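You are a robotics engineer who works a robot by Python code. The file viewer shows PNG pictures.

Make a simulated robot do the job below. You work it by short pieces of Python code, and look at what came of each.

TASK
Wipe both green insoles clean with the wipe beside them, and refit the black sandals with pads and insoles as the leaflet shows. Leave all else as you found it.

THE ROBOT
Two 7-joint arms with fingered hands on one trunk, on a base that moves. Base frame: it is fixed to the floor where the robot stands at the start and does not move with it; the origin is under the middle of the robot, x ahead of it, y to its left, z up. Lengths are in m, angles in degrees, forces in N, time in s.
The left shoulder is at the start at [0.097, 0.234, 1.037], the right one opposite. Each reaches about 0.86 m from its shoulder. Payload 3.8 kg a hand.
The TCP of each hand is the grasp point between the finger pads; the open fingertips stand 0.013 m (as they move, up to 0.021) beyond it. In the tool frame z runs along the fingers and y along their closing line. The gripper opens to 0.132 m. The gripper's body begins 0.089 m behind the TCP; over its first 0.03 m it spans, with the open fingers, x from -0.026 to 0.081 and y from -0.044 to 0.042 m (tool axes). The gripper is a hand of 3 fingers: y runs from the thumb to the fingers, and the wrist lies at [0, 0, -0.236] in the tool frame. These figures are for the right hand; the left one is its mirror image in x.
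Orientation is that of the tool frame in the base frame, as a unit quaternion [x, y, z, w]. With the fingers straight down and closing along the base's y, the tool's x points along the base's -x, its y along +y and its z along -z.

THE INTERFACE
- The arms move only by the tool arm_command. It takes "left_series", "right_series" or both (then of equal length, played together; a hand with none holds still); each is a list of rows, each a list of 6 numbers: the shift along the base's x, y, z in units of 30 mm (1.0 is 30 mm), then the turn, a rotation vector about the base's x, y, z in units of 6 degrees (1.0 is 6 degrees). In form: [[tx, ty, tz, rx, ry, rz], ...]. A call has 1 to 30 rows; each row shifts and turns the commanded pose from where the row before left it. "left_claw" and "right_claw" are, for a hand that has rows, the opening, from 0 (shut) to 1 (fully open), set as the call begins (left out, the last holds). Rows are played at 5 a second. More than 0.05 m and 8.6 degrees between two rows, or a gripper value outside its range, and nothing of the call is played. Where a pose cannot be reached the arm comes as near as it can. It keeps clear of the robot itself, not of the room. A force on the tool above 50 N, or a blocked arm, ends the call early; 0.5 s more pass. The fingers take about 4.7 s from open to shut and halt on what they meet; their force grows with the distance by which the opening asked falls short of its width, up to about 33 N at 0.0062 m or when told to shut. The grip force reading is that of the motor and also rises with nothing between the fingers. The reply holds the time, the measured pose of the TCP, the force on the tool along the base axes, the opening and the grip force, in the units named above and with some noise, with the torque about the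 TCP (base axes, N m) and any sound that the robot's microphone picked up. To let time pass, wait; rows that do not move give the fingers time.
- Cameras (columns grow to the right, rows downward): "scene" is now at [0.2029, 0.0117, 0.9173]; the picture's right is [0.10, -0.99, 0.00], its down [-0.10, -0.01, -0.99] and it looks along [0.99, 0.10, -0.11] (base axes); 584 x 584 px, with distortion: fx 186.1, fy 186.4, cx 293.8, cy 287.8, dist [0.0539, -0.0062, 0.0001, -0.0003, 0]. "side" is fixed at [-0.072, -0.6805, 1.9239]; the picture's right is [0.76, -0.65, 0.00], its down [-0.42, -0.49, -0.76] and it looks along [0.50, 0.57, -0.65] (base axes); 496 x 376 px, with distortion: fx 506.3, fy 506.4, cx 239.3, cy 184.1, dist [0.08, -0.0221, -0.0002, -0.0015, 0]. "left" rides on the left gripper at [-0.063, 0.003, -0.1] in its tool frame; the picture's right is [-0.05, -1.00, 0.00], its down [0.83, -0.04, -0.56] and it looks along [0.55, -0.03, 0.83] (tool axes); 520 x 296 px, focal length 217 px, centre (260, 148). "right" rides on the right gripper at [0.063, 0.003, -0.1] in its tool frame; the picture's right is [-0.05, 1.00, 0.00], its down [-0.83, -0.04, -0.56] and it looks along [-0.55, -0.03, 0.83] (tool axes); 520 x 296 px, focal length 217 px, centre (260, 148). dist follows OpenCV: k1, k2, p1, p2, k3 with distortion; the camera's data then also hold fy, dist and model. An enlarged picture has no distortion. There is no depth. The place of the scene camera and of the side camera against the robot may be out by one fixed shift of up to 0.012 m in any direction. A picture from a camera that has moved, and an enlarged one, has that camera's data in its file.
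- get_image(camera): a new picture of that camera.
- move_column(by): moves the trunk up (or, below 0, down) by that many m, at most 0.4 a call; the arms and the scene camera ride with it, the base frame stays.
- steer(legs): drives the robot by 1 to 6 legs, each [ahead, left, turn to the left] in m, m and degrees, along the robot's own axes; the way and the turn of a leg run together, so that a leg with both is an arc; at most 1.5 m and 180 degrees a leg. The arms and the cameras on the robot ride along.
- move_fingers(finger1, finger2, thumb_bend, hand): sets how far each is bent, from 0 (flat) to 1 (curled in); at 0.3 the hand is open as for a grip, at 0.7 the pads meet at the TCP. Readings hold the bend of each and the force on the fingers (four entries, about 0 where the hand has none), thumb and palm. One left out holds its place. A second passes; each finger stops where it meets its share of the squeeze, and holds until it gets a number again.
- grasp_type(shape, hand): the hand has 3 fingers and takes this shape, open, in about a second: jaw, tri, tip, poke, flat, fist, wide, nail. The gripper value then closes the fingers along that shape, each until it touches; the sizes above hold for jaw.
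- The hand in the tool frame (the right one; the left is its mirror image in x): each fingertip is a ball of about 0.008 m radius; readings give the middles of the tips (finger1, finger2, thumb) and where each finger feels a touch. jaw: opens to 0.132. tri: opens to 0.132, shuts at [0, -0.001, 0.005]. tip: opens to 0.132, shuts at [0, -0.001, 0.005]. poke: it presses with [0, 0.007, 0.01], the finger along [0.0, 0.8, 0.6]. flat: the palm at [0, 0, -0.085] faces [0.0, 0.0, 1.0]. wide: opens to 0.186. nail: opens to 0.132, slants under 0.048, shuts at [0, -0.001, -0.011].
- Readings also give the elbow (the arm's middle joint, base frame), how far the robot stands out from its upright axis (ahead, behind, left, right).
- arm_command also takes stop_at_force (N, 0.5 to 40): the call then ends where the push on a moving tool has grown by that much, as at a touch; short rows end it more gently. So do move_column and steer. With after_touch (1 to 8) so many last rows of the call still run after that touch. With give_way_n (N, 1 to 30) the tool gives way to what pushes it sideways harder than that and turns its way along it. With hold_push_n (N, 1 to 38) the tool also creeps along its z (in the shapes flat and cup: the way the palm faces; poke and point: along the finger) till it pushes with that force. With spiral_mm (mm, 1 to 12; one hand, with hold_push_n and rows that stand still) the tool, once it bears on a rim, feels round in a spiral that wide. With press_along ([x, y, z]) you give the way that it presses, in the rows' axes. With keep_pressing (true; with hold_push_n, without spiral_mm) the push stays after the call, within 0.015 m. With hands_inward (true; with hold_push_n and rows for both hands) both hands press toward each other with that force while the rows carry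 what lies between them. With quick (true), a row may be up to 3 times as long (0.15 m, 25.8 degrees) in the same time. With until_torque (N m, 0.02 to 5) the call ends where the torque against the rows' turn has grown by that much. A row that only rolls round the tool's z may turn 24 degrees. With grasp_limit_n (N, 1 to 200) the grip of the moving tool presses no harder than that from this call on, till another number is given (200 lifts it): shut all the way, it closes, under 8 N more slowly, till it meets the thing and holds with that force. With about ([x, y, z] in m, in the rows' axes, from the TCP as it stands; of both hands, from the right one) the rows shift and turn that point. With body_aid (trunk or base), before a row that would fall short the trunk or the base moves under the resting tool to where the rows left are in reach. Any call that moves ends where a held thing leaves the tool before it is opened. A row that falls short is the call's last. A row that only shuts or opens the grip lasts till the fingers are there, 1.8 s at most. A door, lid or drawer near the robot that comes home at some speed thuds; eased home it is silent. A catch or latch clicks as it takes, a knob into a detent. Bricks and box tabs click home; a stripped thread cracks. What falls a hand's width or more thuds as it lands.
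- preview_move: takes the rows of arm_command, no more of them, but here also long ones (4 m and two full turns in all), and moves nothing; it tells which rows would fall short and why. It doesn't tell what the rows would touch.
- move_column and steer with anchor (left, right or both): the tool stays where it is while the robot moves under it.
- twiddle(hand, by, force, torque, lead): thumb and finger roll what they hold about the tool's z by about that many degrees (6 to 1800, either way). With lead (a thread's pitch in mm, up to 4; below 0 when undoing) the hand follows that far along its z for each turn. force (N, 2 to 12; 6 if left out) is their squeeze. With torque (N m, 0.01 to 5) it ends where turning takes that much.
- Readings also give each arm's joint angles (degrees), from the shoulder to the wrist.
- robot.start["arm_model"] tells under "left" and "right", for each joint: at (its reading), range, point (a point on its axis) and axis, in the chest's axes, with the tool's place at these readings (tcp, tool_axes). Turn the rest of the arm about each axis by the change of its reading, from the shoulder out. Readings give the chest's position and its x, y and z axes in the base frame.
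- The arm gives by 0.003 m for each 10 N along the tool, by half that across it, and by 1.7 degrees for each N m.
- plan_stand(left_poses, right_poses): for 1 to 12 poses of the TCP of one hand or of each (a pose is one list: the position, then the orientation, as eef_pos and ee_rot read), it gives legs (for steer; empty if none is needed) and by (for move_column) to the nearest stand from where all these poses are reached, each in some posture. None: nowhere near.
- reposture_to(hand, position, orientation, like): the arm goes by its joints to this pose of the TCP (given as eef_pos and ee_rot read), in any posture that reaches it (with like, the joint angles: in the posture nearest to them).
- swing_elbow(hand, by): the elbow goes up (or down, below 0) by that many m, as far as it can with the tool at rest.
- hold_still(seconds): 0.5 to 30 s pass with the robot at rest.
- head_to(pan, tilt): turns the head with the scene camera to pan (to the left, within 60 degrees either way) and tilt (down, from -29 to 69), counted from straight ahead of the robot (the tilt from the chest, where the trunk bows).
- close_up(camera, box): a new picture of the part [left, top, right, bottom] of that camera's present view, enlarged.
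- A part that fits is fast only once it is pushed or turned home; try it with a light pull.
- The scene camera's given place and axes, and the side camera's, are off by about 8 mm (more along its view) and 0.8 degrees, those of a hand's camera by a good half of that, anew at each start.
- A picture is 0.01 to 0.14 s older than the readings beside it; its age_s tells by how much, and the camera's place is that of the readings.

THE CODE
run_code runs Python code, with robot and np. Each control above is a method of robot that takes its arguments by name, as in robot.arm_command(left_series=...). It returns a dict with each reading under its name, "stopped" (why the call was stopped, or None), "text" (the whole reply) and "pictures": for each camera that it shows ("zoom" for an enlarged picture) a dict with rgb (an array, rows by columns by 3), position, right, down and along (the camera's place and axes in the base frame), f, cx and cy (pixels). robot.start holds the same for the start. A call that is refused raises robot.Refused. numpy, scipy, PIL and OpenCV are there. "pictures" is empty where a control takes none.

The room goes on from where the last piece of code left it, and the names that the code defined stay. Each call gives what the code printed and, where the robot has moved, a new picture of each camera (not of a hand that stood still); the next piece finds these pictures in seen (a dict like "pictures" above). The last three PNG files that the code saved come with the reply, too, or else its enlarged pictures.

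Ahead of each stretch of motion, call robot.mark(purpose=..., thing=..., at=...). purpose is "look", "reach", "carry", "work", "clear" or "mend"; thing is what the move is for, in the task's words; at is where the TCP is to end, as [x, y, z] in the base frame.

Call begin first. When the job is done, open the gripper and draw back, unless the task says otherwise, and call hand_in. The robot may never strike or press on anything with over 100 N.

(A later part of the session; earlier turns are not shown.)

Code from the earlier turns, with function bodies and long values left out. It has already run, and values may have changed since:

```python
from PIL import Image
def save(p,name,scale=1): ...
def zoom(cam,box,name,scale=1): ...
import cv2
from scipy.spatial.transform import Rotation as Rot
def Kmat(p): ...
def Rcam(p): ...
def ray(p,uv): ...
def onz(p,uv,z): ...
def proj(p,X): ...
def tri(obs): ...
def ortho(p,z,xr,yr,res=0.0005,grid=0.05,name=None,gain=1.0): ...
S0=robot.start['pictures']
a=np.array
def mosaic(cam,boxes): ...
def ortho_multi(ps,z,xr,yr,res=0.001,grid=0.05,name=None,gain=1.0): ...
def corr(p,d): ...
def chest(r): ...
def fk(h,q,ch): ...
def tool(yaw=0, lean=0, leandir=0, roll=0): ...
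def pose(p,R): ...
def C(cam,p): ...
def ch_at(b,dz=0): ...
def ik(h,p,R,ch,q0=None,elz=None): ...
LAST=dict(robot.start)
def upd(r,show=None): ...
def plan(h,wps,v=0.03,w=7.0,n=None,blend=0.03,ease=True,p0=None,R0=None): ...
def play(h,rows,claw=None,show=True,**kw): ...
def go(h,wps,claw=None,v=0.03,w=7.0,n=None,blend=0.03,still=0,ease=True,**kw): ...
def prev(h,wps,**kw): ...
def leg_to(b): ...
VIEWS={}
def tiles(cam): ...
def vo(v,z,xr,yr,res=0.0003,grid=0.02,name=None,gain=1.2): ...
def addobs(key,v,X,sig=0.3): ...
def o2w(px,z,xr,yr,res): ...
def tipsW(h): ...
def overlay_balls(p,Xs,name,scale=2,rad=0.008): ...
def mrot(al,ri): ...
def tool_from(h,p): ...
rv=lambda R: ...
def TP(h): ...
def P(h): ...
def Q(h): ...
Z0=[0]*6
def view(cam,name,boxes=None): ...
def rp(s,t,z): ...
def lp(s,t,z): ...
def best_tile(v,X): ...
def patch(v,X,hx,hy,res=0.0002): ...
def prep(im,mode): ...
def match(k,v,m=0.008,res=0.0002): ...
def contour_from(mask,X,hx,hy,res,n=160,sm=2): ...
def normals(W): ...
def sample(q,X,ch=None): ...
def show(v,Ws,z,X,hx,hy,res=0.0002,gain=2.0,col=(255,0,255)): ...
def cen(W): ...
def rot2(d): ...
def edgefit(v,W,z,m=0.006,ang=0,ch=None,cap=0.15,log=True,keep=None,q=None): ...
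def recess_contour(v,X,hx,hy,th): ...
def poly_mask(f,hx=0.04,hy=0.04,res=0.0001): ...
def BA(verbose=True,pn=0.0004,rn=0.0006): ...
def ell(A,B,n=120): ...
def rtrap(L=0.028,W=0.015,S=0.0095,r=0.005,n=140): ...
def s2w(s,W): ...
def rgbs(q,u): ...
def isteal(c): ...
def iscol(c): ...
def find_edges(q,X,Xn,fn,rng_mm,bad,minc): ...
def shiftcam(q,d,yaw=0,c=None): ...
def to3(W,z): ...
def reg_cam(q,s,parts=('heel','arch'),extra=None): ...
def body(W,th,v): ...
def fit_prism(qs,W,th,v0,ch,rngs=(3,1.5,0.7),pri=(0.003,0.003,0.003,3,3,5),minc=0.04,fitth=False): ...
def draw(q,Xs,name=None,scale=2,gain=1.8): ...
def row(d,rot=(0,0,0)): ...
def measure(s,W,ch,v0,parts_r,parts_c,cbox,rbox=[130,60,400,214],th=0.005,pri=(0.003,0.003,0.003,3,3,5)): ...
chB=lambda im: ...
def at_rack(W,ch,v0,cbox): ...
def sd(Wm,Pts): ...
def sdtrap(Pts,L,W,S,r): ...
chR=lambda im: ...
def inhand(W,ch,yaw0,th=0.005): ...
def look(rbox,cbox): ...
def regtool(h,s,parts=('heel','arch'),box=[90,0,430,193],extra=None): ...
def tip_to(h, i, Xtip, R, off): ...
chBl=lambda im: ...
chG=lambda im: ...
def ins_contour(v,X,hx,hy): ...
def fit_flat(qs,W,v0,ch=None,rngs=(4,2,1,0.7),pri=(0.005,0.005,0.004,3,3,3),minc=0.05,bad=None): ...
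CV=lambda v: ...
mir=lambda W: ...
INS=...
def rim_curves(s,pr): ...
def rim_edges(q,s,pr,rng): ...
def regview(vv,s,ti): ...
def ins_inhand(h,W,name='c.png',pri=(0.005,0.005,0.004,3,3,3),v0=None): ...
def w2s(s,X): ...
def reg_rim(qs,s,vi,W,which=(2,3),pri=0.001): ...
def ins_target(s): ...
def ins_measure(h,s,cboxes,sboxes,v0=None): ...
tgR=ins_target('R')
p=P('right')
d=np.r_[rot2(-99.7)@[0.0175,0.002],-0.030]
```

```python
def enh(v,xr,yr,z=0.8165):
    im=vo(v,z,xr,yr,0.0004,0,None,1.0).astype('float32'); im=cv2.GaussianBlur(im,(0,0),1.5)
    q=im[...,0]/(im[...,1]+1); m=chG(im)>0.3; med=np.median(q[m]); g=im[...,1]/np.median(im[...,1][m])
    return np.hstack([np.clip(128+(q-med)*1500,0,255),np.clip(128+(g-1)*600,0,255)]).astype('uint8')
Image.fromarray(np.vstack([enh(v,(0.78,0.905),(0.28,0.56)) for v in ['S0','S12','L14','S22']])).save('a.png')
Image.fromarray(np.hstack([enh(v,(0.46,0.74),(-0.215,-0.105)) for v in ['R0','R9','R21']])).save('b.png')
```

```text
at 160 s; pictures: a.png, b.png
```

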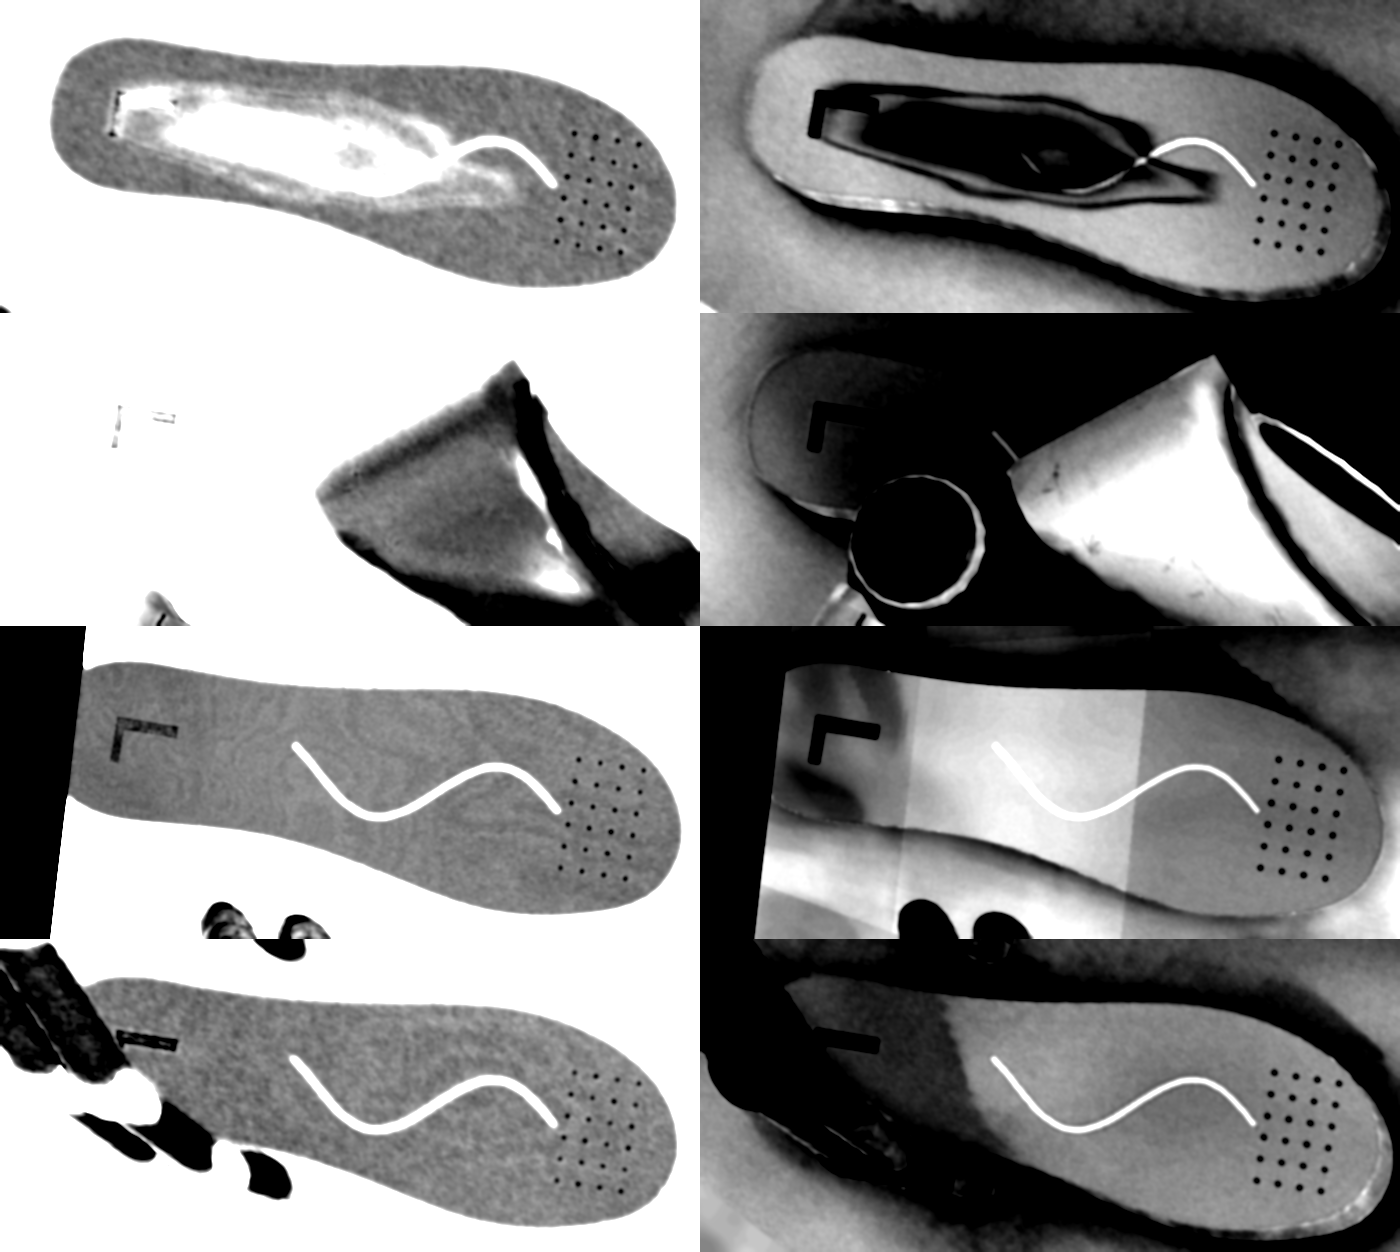

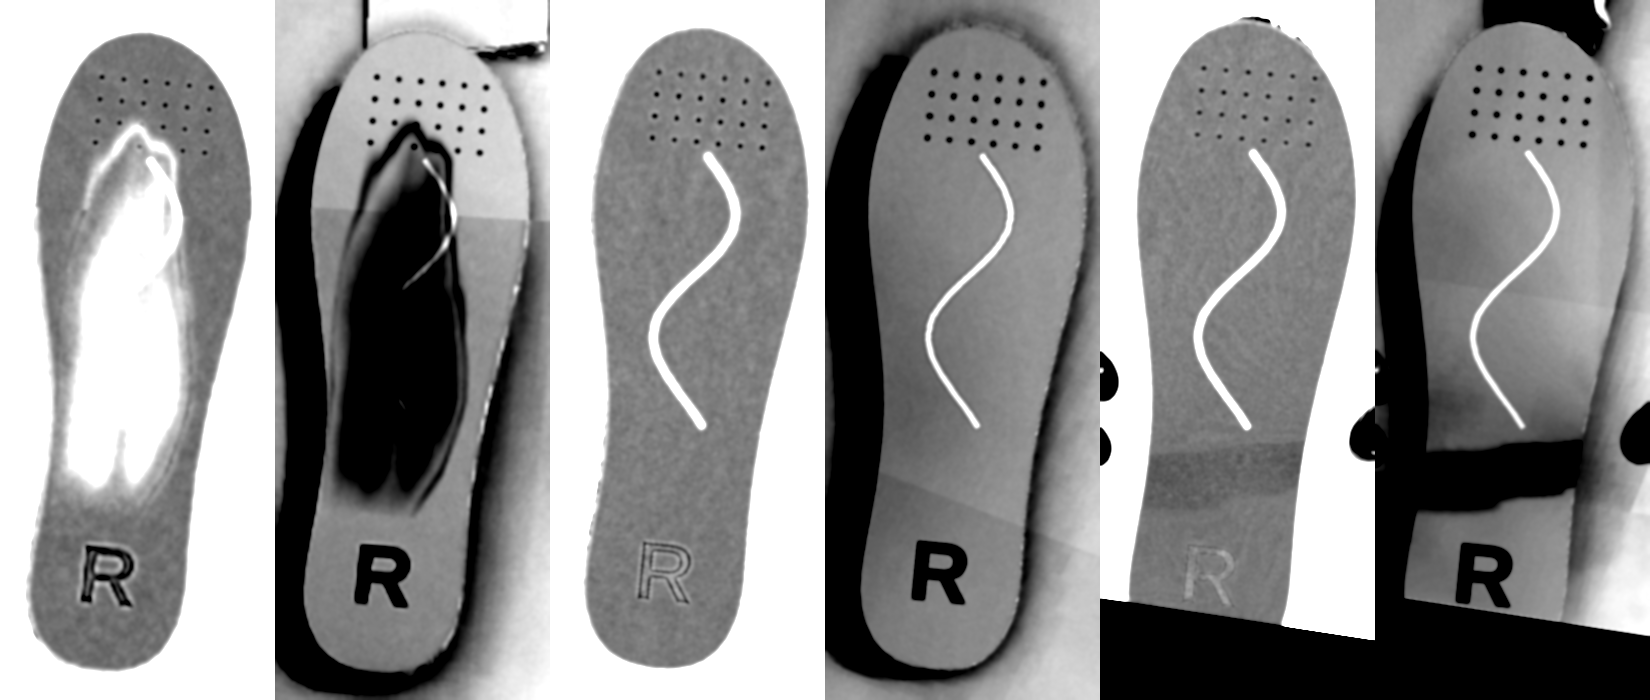

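```python
d=np.r_[rot2(-99.7)@[0,-0.0009],-0.0108]
r=play('left',[row(d*0.4),row(d*0.35),row(d*0.25)])
r=play('left',[Z0]*2,claw=0.36,grasp_limit_n=8)
print(r['left_fingertips'],r.get('left_touch'))
v=ins_inhand('left',mir(INS),v0=[0.857,0.5025,0.816,0,0,-99.7])
ff=r['left_finger forces']
if min(ff[0],ff[1],ff[4])>1.5:
    robot.mark(purpose='carry',thing='left insole into the left sandal',at=[0.554,0.251,0.836])
    r=play('left',[row([0,0,z]) for z in (0.003,0.006,0.01,0.013,0.013,0.008)])
    def v0L(): 
        yaw=np.degrees(np.arctan2(*Q('left').apply([1,0,0])[1::-1])); return np.r_[P('left')+np.r_[rot2(yaw)@[-0.055,-0.0035],-0.003],0,1.5,yaw]
    v=ins_inhand('left',mir(INS),v0=v0L()); print(P('left'))
```

```text
left t 161.4 pos [0.8494, 0.4504, 0.8185] rv [ 0.2  0.1 80.4] F [-0.2, -1.2, -0.7] w 0.079 ff [0.0, 0.0, 0.1, 0.0, 0.0, 0.1] stop None
   > left joints allow a turn about the tool's z of: [190.0, -150.0]
left t 162.7 pos [0.8493, 0.4506, 0.8184] rv [ 0.2  0.1 80.4] F [-0.5, -0.1, 0.2] w 0.0576 ff [3.4, 4.2, 0.0, 0.1, 7.5, 0.0] stop None
   > left joints allow a turn about the tool's z of: [190.0, -150.0]
[[-0.0117, 0.0371, 0.0046], [0.0117, 0.0371, 0.0053], [0.0002, -0.0378, 0.0043]] [[-0.0123, 0.0306, 0.0049], [0.0113, 0.0313, 0.0052], [0.001, -0.0314, 0.0033]]
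  flat [0.8571 0.5031 0.8168] [  0.02   0.16 -99.45] n [50, 54, 103] med res 0.13
  origin - tcp [-53.5239  -3.8764] -3.3249013883461798 tool yaw -99.59746748162267
left t 164.4 pos [0.8507, 0.4503, 0.8727] rv [ 0.2  0.1 80.4] F [-0.4, 0.6, -0.5] w 0.0576 ff [3.3, 3.9, 0.1, 0.1, 7.5, 0.0] stop None
   > left joints allow a turn about the tool's z of: [190.0, -150.0]
  flat [0.856  0.5023 0.8713] [ -0.     2.06 -99.32] n [52, 59, 112] med res 0.16
  origin - tcp [-53.3616  -3.9316] -1.6339093549521122 tool yaw -99.54627281942834
[0.8511 0.449  0.873 ]
at 164 s; pictures: scene, left, side, c.png
```

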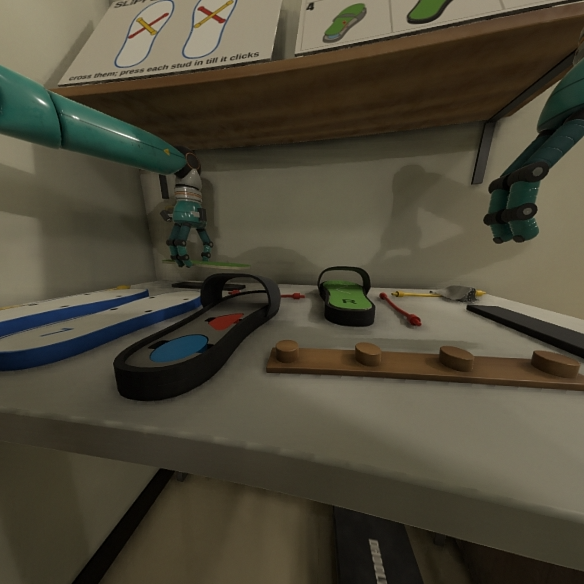

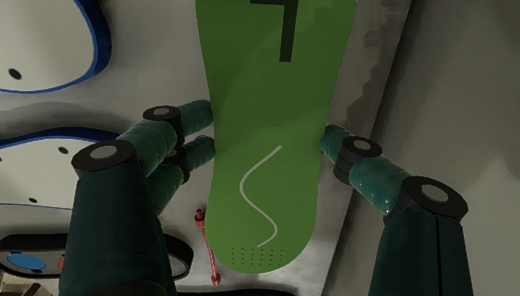

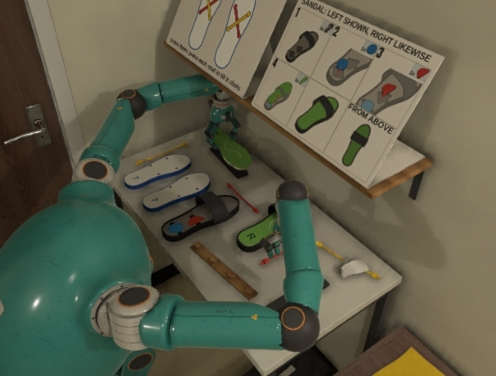

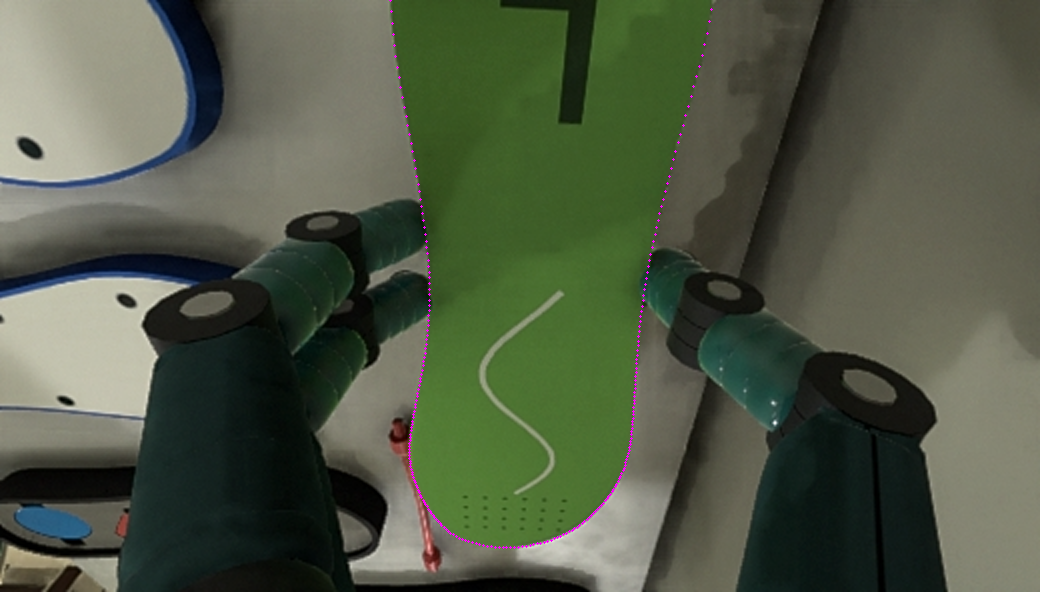

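```python
b3=(0.0,0.06,-3); leg=leg_to(b3); x,y,th=LAST['robot x, y, heading']
Tw=body(mir(INS),0,v)[0][:,:2]; Tl=(Tw-[x,y])@rot2(-th).T; rl=rot2(-th)@(P('right')[:2]-[x,y]); el=rot2(-th)@(a(LAST['left_elbow'][:2])-[x,y])
def strap_gap(Tw):
    S=w2s('L',Tw); return np.hypot(np.clip(np.maximum(0.105-S[:,0],S[:,0]-0.16),0,9),np.clip(abs(S[:,1])-0.057,0,9)).min()
g=[]
for i in range(50):
    dd=rot2(th+leg[2]/100)@a(leg[:2])/50; x+=dd[0]; y+=dd[1]; th+=leg[2]/50; g.append(strap_gap(Tl@rot2(th).T+[x,y]))
print(leg,'strap gap',min(g),'right',rot2(th)@rl+[x,y],'elbow',rot2(th)@el+[x,y])
sdc=C('side',S0['side']); rr=ray(sdc,[[39,129],[5,143]]); print('handle',[sdc['position']+w*(0.70-sdc['position'][1])/w[1] for w in rr])
if min(g)>0.03:
    r=upd(robot.steer(legs=[leg]),'both'); print(r['robot x, y, heading'],r['left_elbow'])
    v=ins_inhand('left',mir(INS),v0=v0L())
    ent=np.r_[s2w('L',[-0.078,0.0015]),0.853]
    wp=[([0.47,0.40,0.89],tool(128)),(ent+[-0.005,0.02,0.015],tool(168)),(ent,tool(174.3))]
    prev('left',wp)
    rows=plan('left',wp,v=0.025,w=6); p=P('left'); R=Q('left'); Tl=R.inv().apply(body(mir(INS),0.007,v)[1]-p); q=LAST['left_joint angles']
    for rw in rows:
        p=p+a(rw[:3])*0.03; R=Rot.from_rotvec(np.radians(a(rw[3:])*6))*R; Tw=R.apply(Tl)+p; k=ik('left',p,R,chest(LAST),q); q=k[0]
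        print(p.round(3),round(strap_gap(Tw),3),Tw[:,2].min().round(3),k[2],k[0][[3,5,6]])
```

```text
[-0.1400695373806188, -0.13034561633581937, 15.100000000000001] strap gap 0.03934865384767349 right [ 0.479  -0.1134] elbow [0.2945 0.5478]
handle [array([0.327 , 0.7   , 1.0257]), array([0.222 , 0.7   , 1.0224])]
left t 166.5 pos [0.5906, 0.5152, 0.8721] rv [ 0.3  0.1 95.4] F [-0.5, -0.4, -0.8] w 0.0576 ff [3.3, 4.1, 0.1, 0.0, 7.5, 0.1] stop None
right t 166.5 pos [0.4767, -0.1133, 0.9278] rv [ 0.  -0.1  9.9] F [-0.7, 0.9, -0.3] w 0.078 ff [0.0, 0.0, 0.0, 0.0, 0.1, 0.1] stop None
[-0.0018, 0.06, -3.0] [0.2952, 0.5487, 1.085]
  flat [0.5826 0.5678 0.87  ] [ -0.02   2.02 -84.34] n [49, 56, 112] med res 0.2
  origin - tcp [-53.2391  -3.9265] -1.6296923461431856 tool yaw -84.56512610969851
every row is in reach
left fingertips at the last pose, as now bent (base frame): [[0.404, 0.226, 0.849], [0.428, 0.224, 0.849], [0.423, 0.299, 0.85]]
[0.586 0.51  0.873] 0.043 0.856 [0.291 0.548 1.085] [72. 94. 20.]
[0.574 0.499 0.874] 0.033 0.858 [0.282 0.554 1.089] [77. 94. 26.]
[0.557 0.482 0.877] 0.022 0.861 [0.269 0.561 1.094] [84. 93. 36.]
[0.539 0.466 0.88 ] 0.014 0.863 [0.259 0.566 1.099] [90. 92. 45.]
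[0.522 0.449 0.882] 0.011 0.866 [0.249 0.57  1.103] [96. 92. 53.]
[0.505 0.433 0.885] 0.012 0.868 [0.241 0.573 1.106] [102.  92.  62.]
[0.487 0.416 0.887] 0.018 0.871 [0.235 0.576 1.109] [107.  91.  71.]
[0.473 0.4   0.888] 0.023 0.872 [0.232 0.576 1.111] [112.  91.  80.]
[0.462 0.383 0.887] 0.022 0.87 [0.234 0.575 1.111] [115.  91.  90.]
[0.454 0.365 0.884] 0.02 0.867 [0.239 0.573 1.111] [118.  90.  99.]
[0.446 0.348 0.88 ] 0.019 0.864 [0.246 0.57  1.11 ] [121.  90. 109.]
[0.438 0.331 0.877] 0.019 0.861 [0.254 0.566 1.108] [123.  90. 119.]
[0.43  0.313 0.874] 0.02 0.858 [0.263 0.561 1.106] [125.  89. 129.]
[0.422 0.296 0.871] 0.022 0.855 [0.274 0.555 1.104] [128.  89. 138.]
[0.417 0.278 0.866] 0.024 0.849 [0.286 0.547 1.101] [129.  89. 148.]
[0.419 0.266 0.858] 0.02 0.841 [0.298 0.54  1.096] [129.  88. 154.]
[0.42  0.26  0.853] 0.017 0.837 [0.304 0.536 1.094] [128.  88. 157.]
at 166 s; pictures: scene, right, left, side, c.png
```

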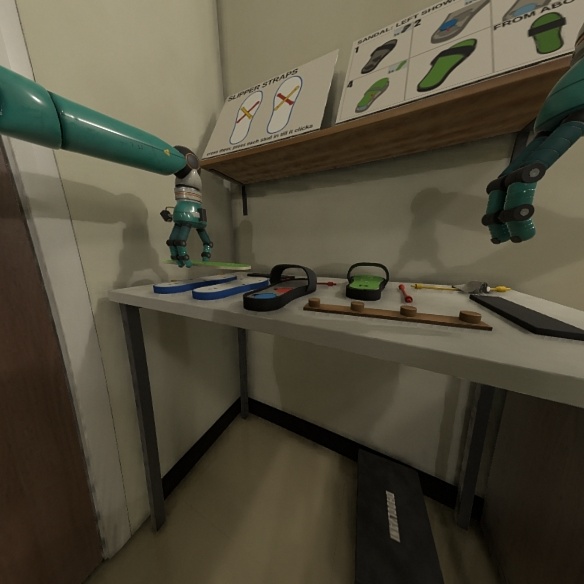

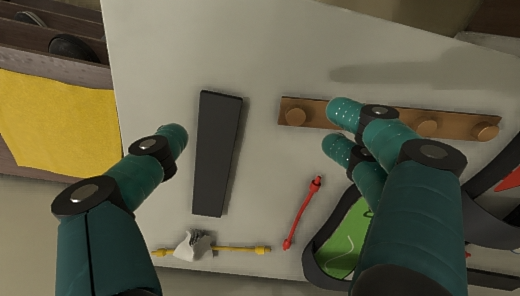

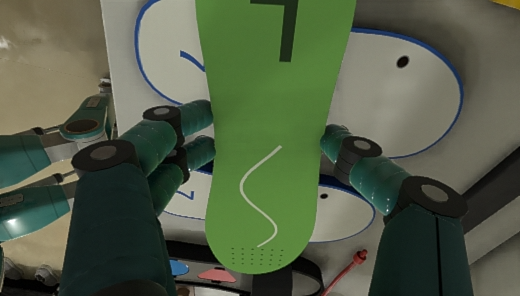

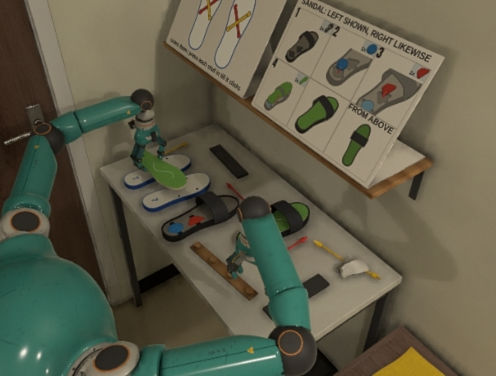

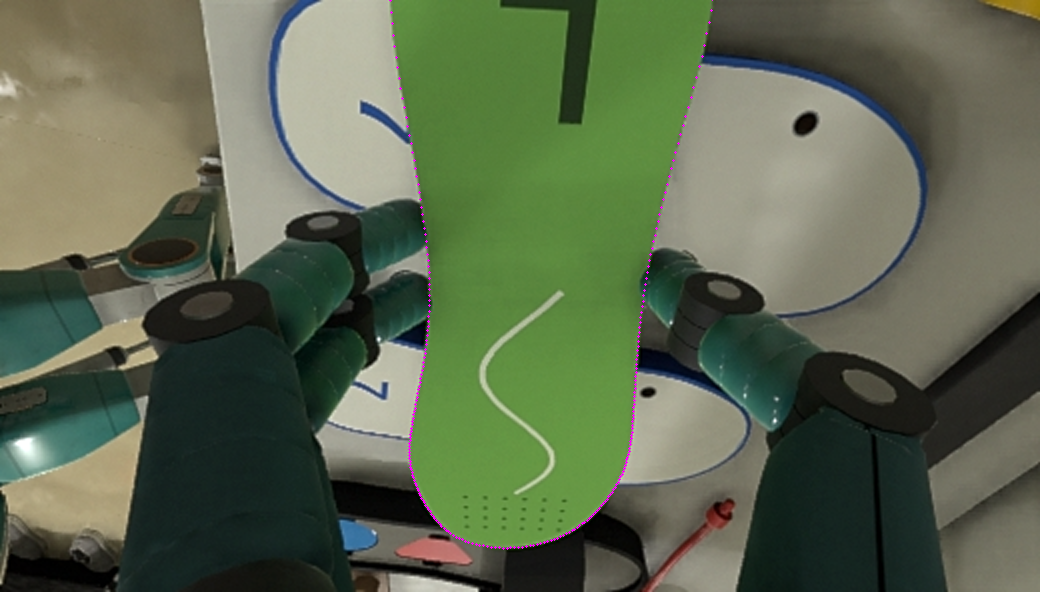

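```python
wp=[([0.462,0.415,0.888],tool(120)),(ent+[-0.008,0.025,0.013],tool(166)),(ent+[0,0,-0.002],tool(174.3))]
r=go('left',wp,v=0.025,w=6); print(r['left_joint angles'],r['left_elbow'])
v=ins_inhand('left',mir(INS),v0=v0L())
T=body(mir(INS),0,v)[0]; k=mir(INS)[:,0].argmax(); print('toe',T[k],w2s('L',T[k]),w2s('L',T).min(0),w2s('L',T).max(0),'origin',w2s('L',v[:3]))
draw(robot.close_up(camera='side',box=[125,175,250,270])['pictures']['zoom'],[],'a.png',gain=1.5)
draw(robot.close_up(camera='scene',box=[170,225,330,335])['pictures']['zoom'],[],'b.png',1.6,gain=1.5)
```

```text
left t 170.4 pos [0.4179, 0.2615, 0.8518] rv [  0.2   0.2 174.4] F [0.8, 0.6, -0.2] w 0.0576 ff [3.4, 4.1, 0.1, 0.1, 7.4, 0.1] stop None
   > left joints allow a turn about the tool's z of: [330.0, -10.0]
[108.4, 84.8, -67.0, 129.0, -79.6, 88.6, 157.4] [0.3031, 0.5386, 1.0893]
  flat [0.3648 0.2614 0.8502] [ 0.28  2.33 -5.39] n [49, 56, 112] med res 0.17
  origin - tcp [-53.3242  -3.9679] -1.3154181629634332 tool yaw -5.647086956913995
toe [0.5829 0.2387 0.8413] [ 0.086  -0.0086] [-0.1717 -0.0479] [0.086  0.0397] origin [-0.1332 -0.005 ]
at 170 s; pictures: scene, left, side, c.png, a.png, b.png
```

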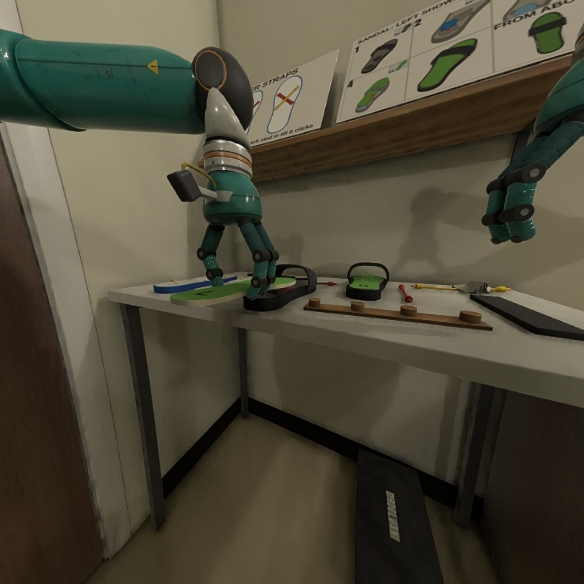

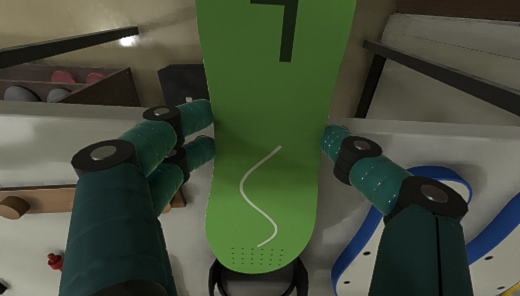

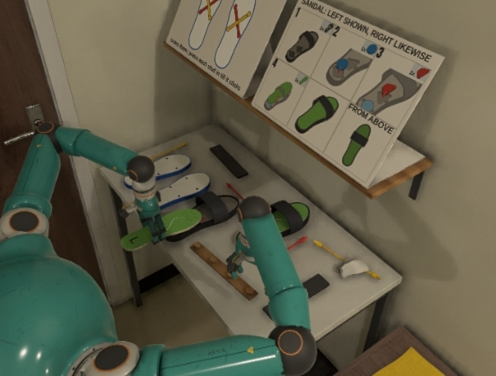

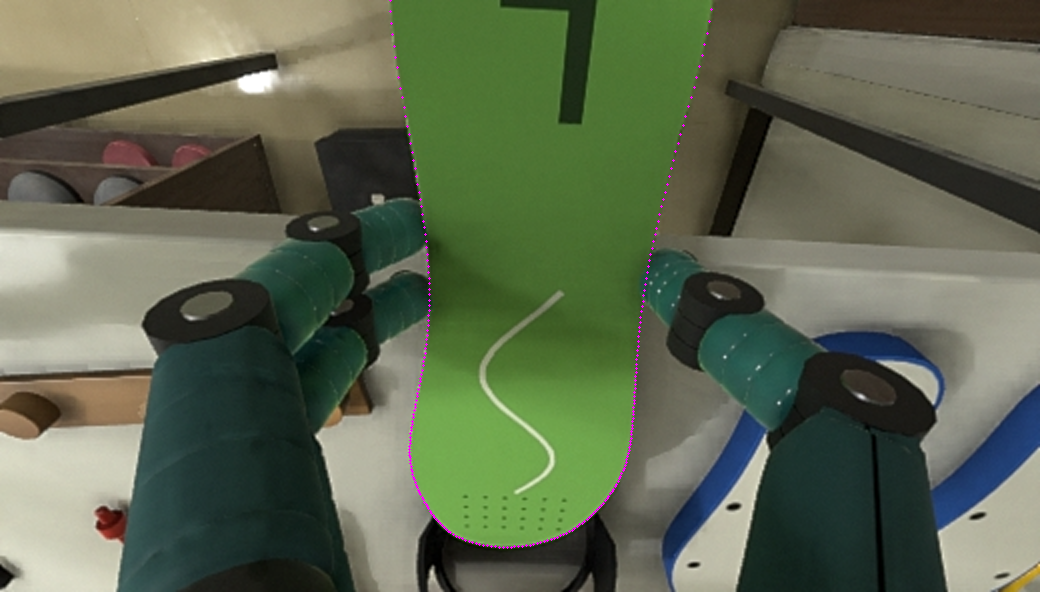

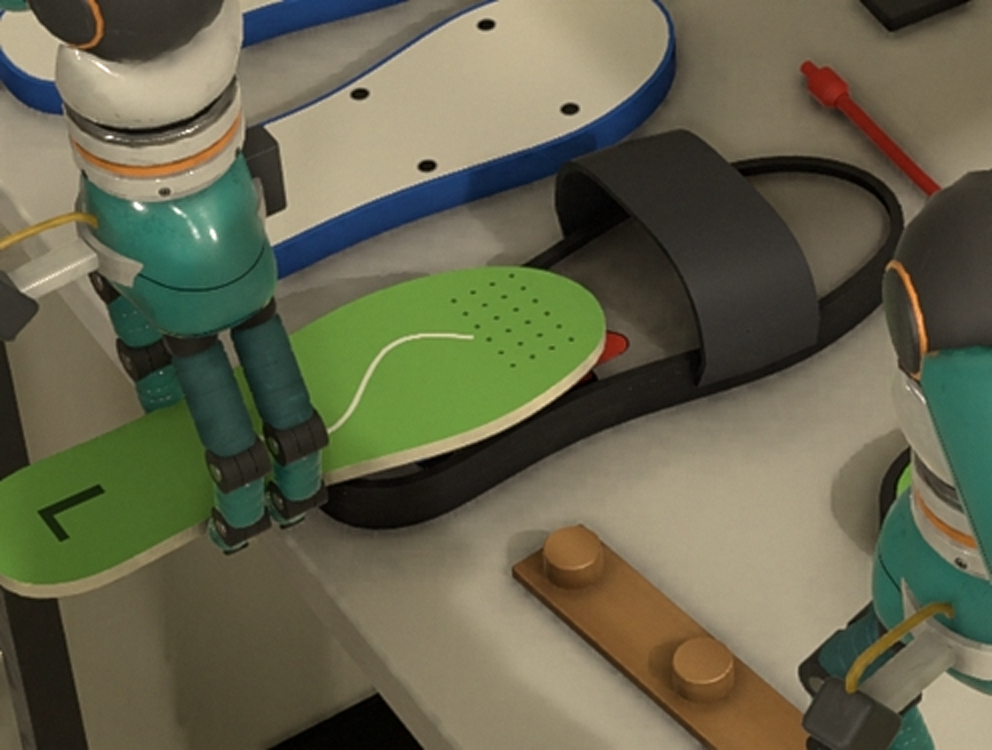

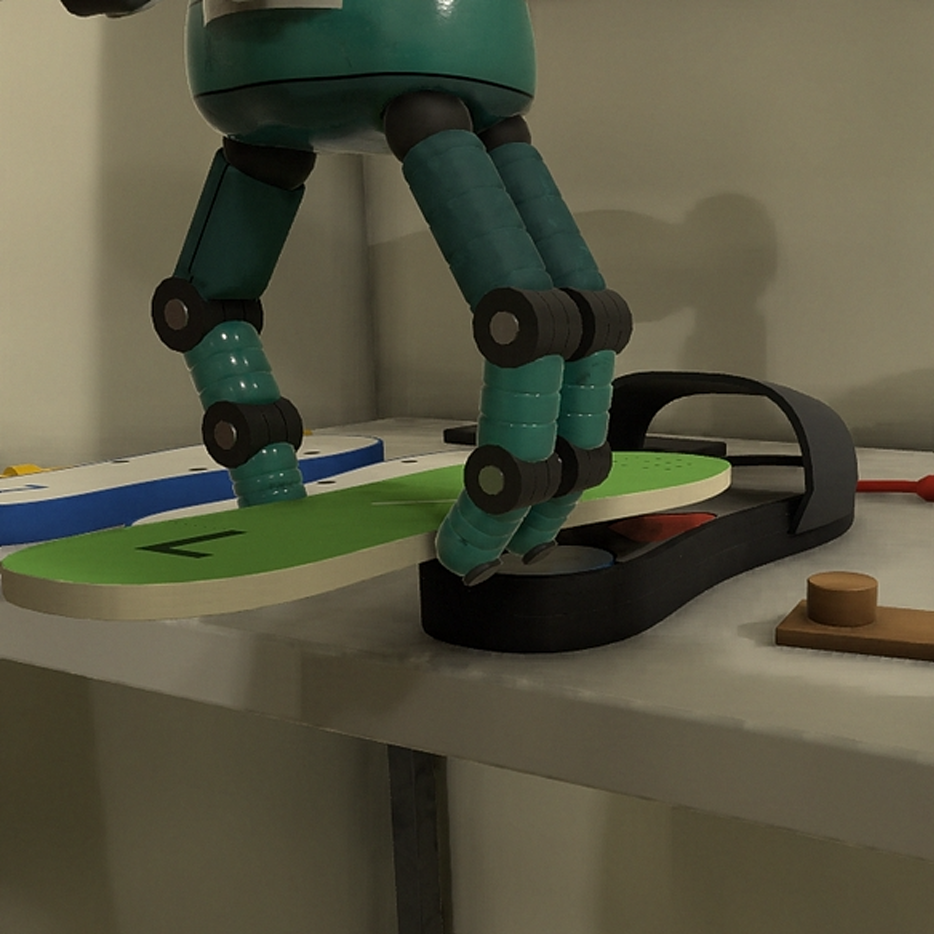

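```python
p=P('left')
r=go('left',[(p+np.r_[rot2(-5)@[0.03,0.0033],-0.003],None),(p+np.r_[rot2(-5)@[0.1343,0.003],-0.005],None)],v=0.012,blend=0.01)
tgL=ins_target('L')
v,e=ins_measure('left','L',[[235,255,325,320]],[[157,187,243,252]],v0=v0L())
```

```text
left t 173.7 pos [0.5519, 0.2537, 0.8486] rv [  0.2  -0.  174.2] F [-0.8, 0.2, -0.1] w 0.0576 ff [3.5, 4.1, 0.1, 0.0, 7.3, 0.0] stop None
   > left joints allow a turn about the tool's z of: [310.0, -30.0]
  flat [0.4989 0.2535 0.8463] [ 0.58  2.37 -5.43] n [49, 52, 50] med res 0.23
  origin - tcp [-53.7695  -4.0855] -1.3153313298488456 tool yaw -5.732392610329059
  cam shift [-0.73  1.4  -0.25] yaw -0.08 n [23, 0, 9, 0, 0, 0] med res 0.12
  flat [0.4982 0.2549 0.846 ] [ 0.62  2.39 -5.5 ] n [49, 52, 50] med res 0.18
  cam shift [-1.97 -1.79  0.1 ] yaw -0.1 n [18, 105] med res 0.04
  cam shift [-0.53 -0.28  0.76] yaw -0.07 n [12, 104] med res 0.03
  flat [0.4982 0.2549 0.846 ] [ 0.92  2.47 -5.48] n [48, 51, 50] med res 0.24
hand heel/grip/toe error mm [[-1.55, 1.79, 23.95], [-1.63, 1.81, 20.16], [-1.79, 1.84, 12.88]] yaw err 0.01
  flat [0.4975 0.2552 0.8475] [ 0.    2.26 -5.58] n [173, 196] med res 0.34
scene+side heel/grip/toe error mm [[-2.22, 2.07, 25.28], [-2.29, 1.93, 21.8], [-2.42, 1.66, 15.13]] yaw err -0.09
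  flat [0.4979 0.2553 0.8474] [-0.05  2.27 -5.66] n [38, 52, 48, 172, 196] med res 0.69
all heel/grip/toe error mm [[-1.87, 2.24, 25.17], [-1.94, 1.98, 21.68], [-2.07, 1.49, 14.99]] yaw err -0.17
at 174 s; pictures: scene, left, side, a.png, b.png, c.png
```

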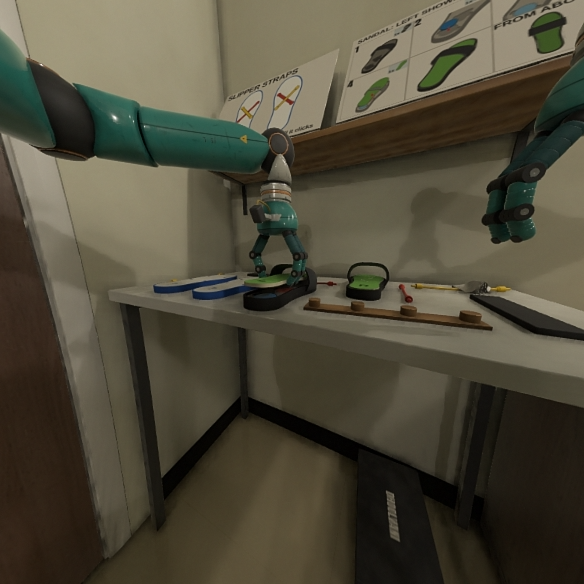

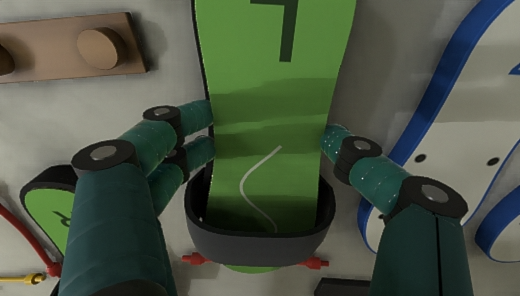

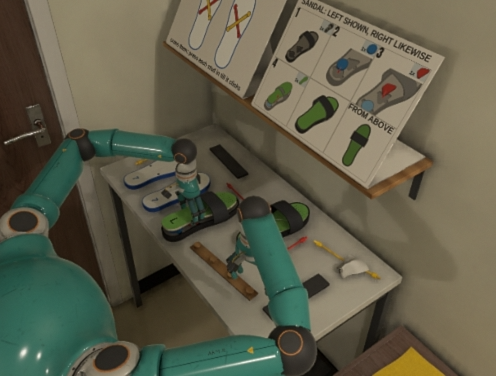

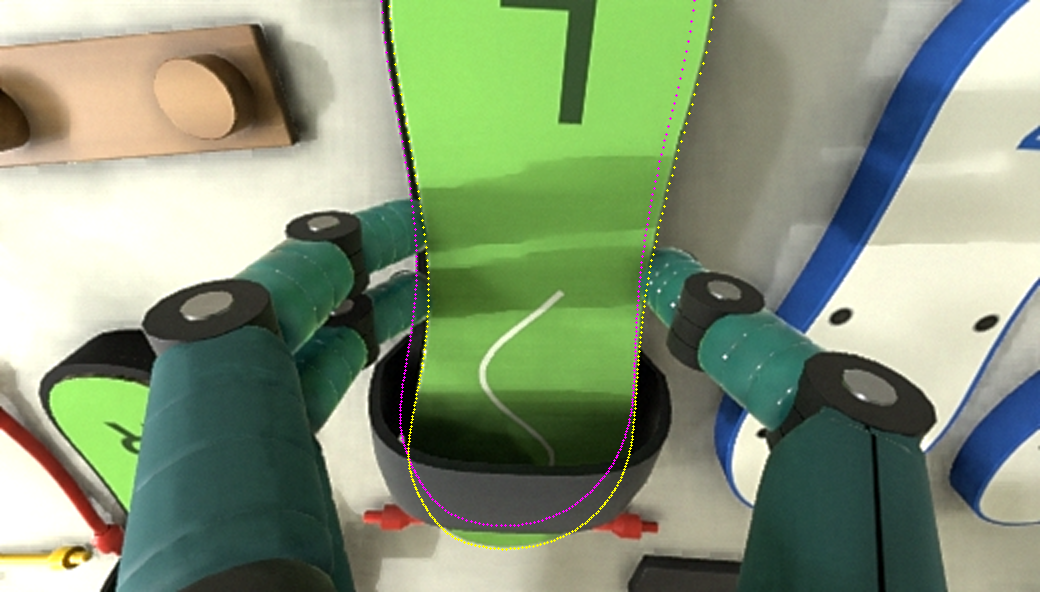

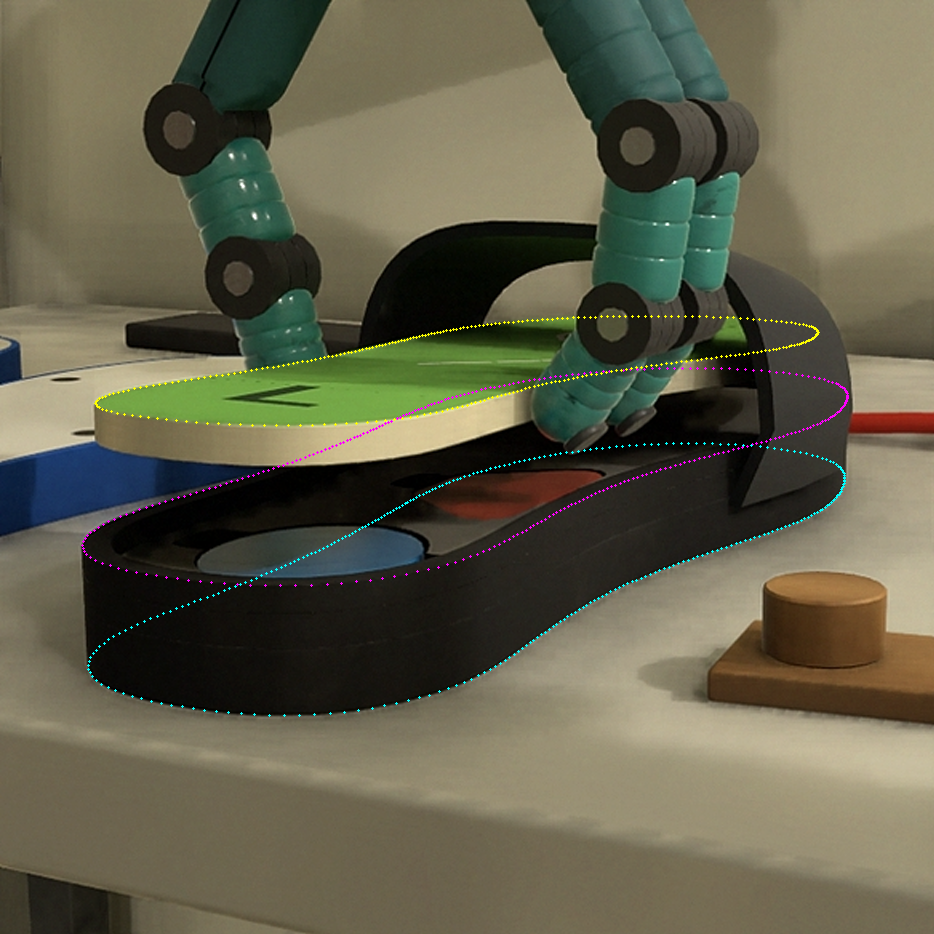

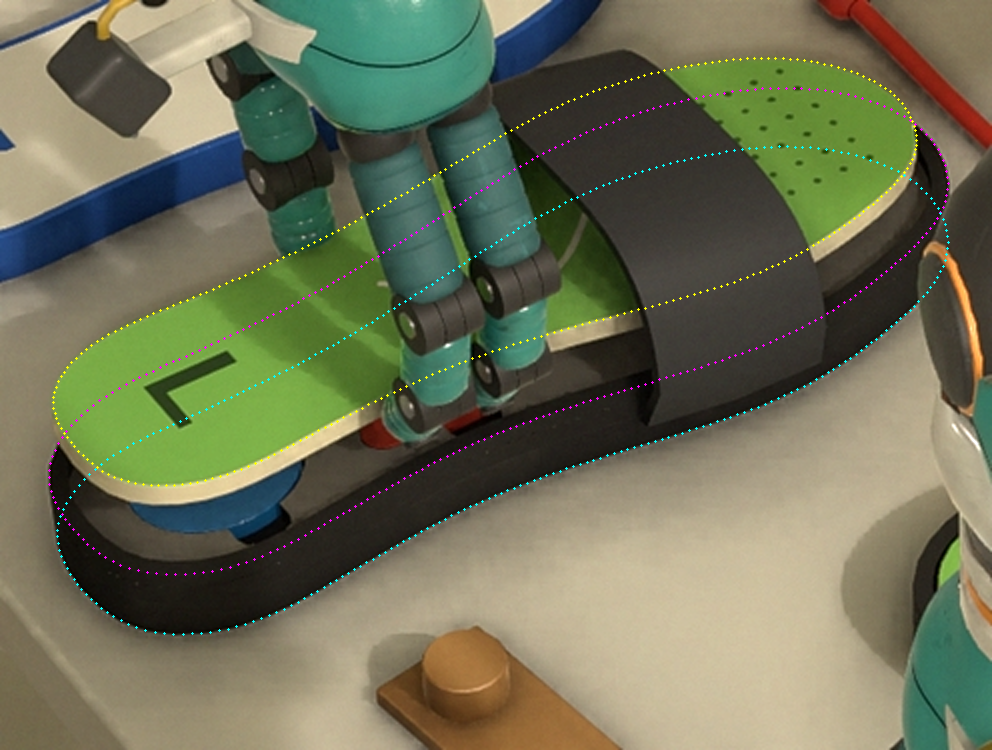

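```python
d=rot2(-5.5)@[0.002,-0.0019]
r=play('left',[row(np.r_[d,-0.003]),row([0,0,-0.003]),row([0,0,-0.0015])],stop_at_force=2.5)
v,e=ins_measure('left','L',[[235,255,325,320]],[[157,187,243,252]],v0=v0L())
if abs(e[:,:2]).max()<0.8:
    ry=np.r_[rot2(-5.5)@[0,0.25],0]
    r=play('left',[row([0,0,-0.0015],ry),row([0,0,-0.0012],ry),row([0,0,-0.0008],ry)],stop_at_force=2.5)
    v,e=ins_measure('left','L',[[235,255,325,320]],[[157,187,243,252]],v0=v0L())
```

```text
left t 174.6 pos [0.5547, 0.251, 0.8387] rv [  0.2  -0.  174.2] F [1.0, -0.5, -0.9] w 0.0576 ff [3.4, 4.1, 0.1, 0.0, 7.5, 0.1] stop None
   > left joints allow a turn about the tool's z of: [310.0, -30.0]
  flat [0.5028 0.2516 0.8383] [ 0.12  2.3  -5.51] n [48, 51, 66] med res 0.24
  origin - tcp [-53.7495  -3.985 ] -1.211639805487108 tool yaw -5.783282530285296
  cam shift [-2.75  1.43  0.69] yaw -0.05 n [23, 0, 23, 0, 0, 0] med res 0.15
  flat [0.5001 0.2531 0.839 ] [ 0.2   2.32 -5.55] n [48, 51, 66] med res 0.19
  cam shift [-1.93 -1.79  0.08] yaw -0.09 n [15, 105] med res 0.03
  cam shift [-0.55 -0.31  0.79] yaw -0.07 n [11, 104] med res 0.01
  flat [0.5001 0.2531 0.839 ] [ 0.2   2.31 -5.56] n [48, 51, 67] med res 0.23
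hand heel/grip/toe error mm [[0.55, 0.23, 16.8], [0.48, 0.12, 13.25], [0.34, -0.08, 6.44]] yaw err -0.07
  flat [0.4999 0.253  0.8396] [-0.01  2.26 -5.62] n [172, 194] med res 0.35
scene+side heel/grip/toe error mm [[0.35, 0.13, 17.39], [0.28, -0.07, 13.92], [0.15, -0.48, 7.24]] yaw err -0.14
  flat [0.5001 0.2531 0.8395] [ 0.    2.31 -5.58] n [49, 54, 66, 174, 194] med res 0.37
all heel/grip/toe error mm [[0.59, 0.26, 17.29], [0.52, 0.11, 13.75], [0.38, -0.17, 6.95]] yaw err -0.1
left t 175.6 pos [0.5546, 0.2505, 0.8358] rv [  1.   -0.2 174.2] F [0.4, 0.7, 0.3] w 0.0576 ff [3.4, 4.5, 0.1, 0.1, 7.7, 0.0] stop None
   > left joints allow a turn about the tool's z of: [310.0, -30.0]
  flat [0.5015 0.2499 0.8363] [ 0.35  2.84 -5.38] n [47, 52, 79] med res 0.21
  origin - tcp [-53.5426  -4.0473] -0.6795492568544281 tool yaw -5.775085580153844
  cam shift [-1.84  2.12  0.12] yaw -0.06 n [49, 0, 34, 0, 11, 0] med res 0.11
  flat [0.4997 0.252  0.8364] [ 0.35  2.87 -5.43] n [48, 51, 78] med res 0.21
  cam shift [-2.05 -1.81  0.14] yaw -0.1 n [12, 105] med res 0.02
  cam shift [-0.6  -0.41  0.92] yaw -0.06 n [16, 104] med res 0.02
  flat [0.4997 0.252  0.8364] [ 0.33  2.87 -5.43] n [48, 51, 77] med res 0.22
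hand heel/grip/toe error mm [[0.25, -0.95, 14.62], [0.14, -0.86, 10.21], [-0.07, -0.68, 1.74]] yaw err 0.06
  flat [0.4992 0.2518 0.8369] [ 0.19  2.85 -5.43] n [176, 195] med res 0.34
scene+side heel/grip/toe error mm [[-0.23, -1.21, 15.13], [-0.34, -1.12, 10.75], [-0.54, -0.95, 2.35]] yaw err 0.06
  flat [0.4995 0.252  0.8368] [ 0.21  2.89 -5.42] n [48, 49, 78, 176, 195] med res 0.39
all heel/grip/toe error mm [[0.04, -0.98, 15.01], [-0.07, -0.88, 10.57], [-0.28, -0.68, 2.06]] yaw err 0.07
at 176 s; pictures: scene, left, side, a.png, b.png, c.png
```

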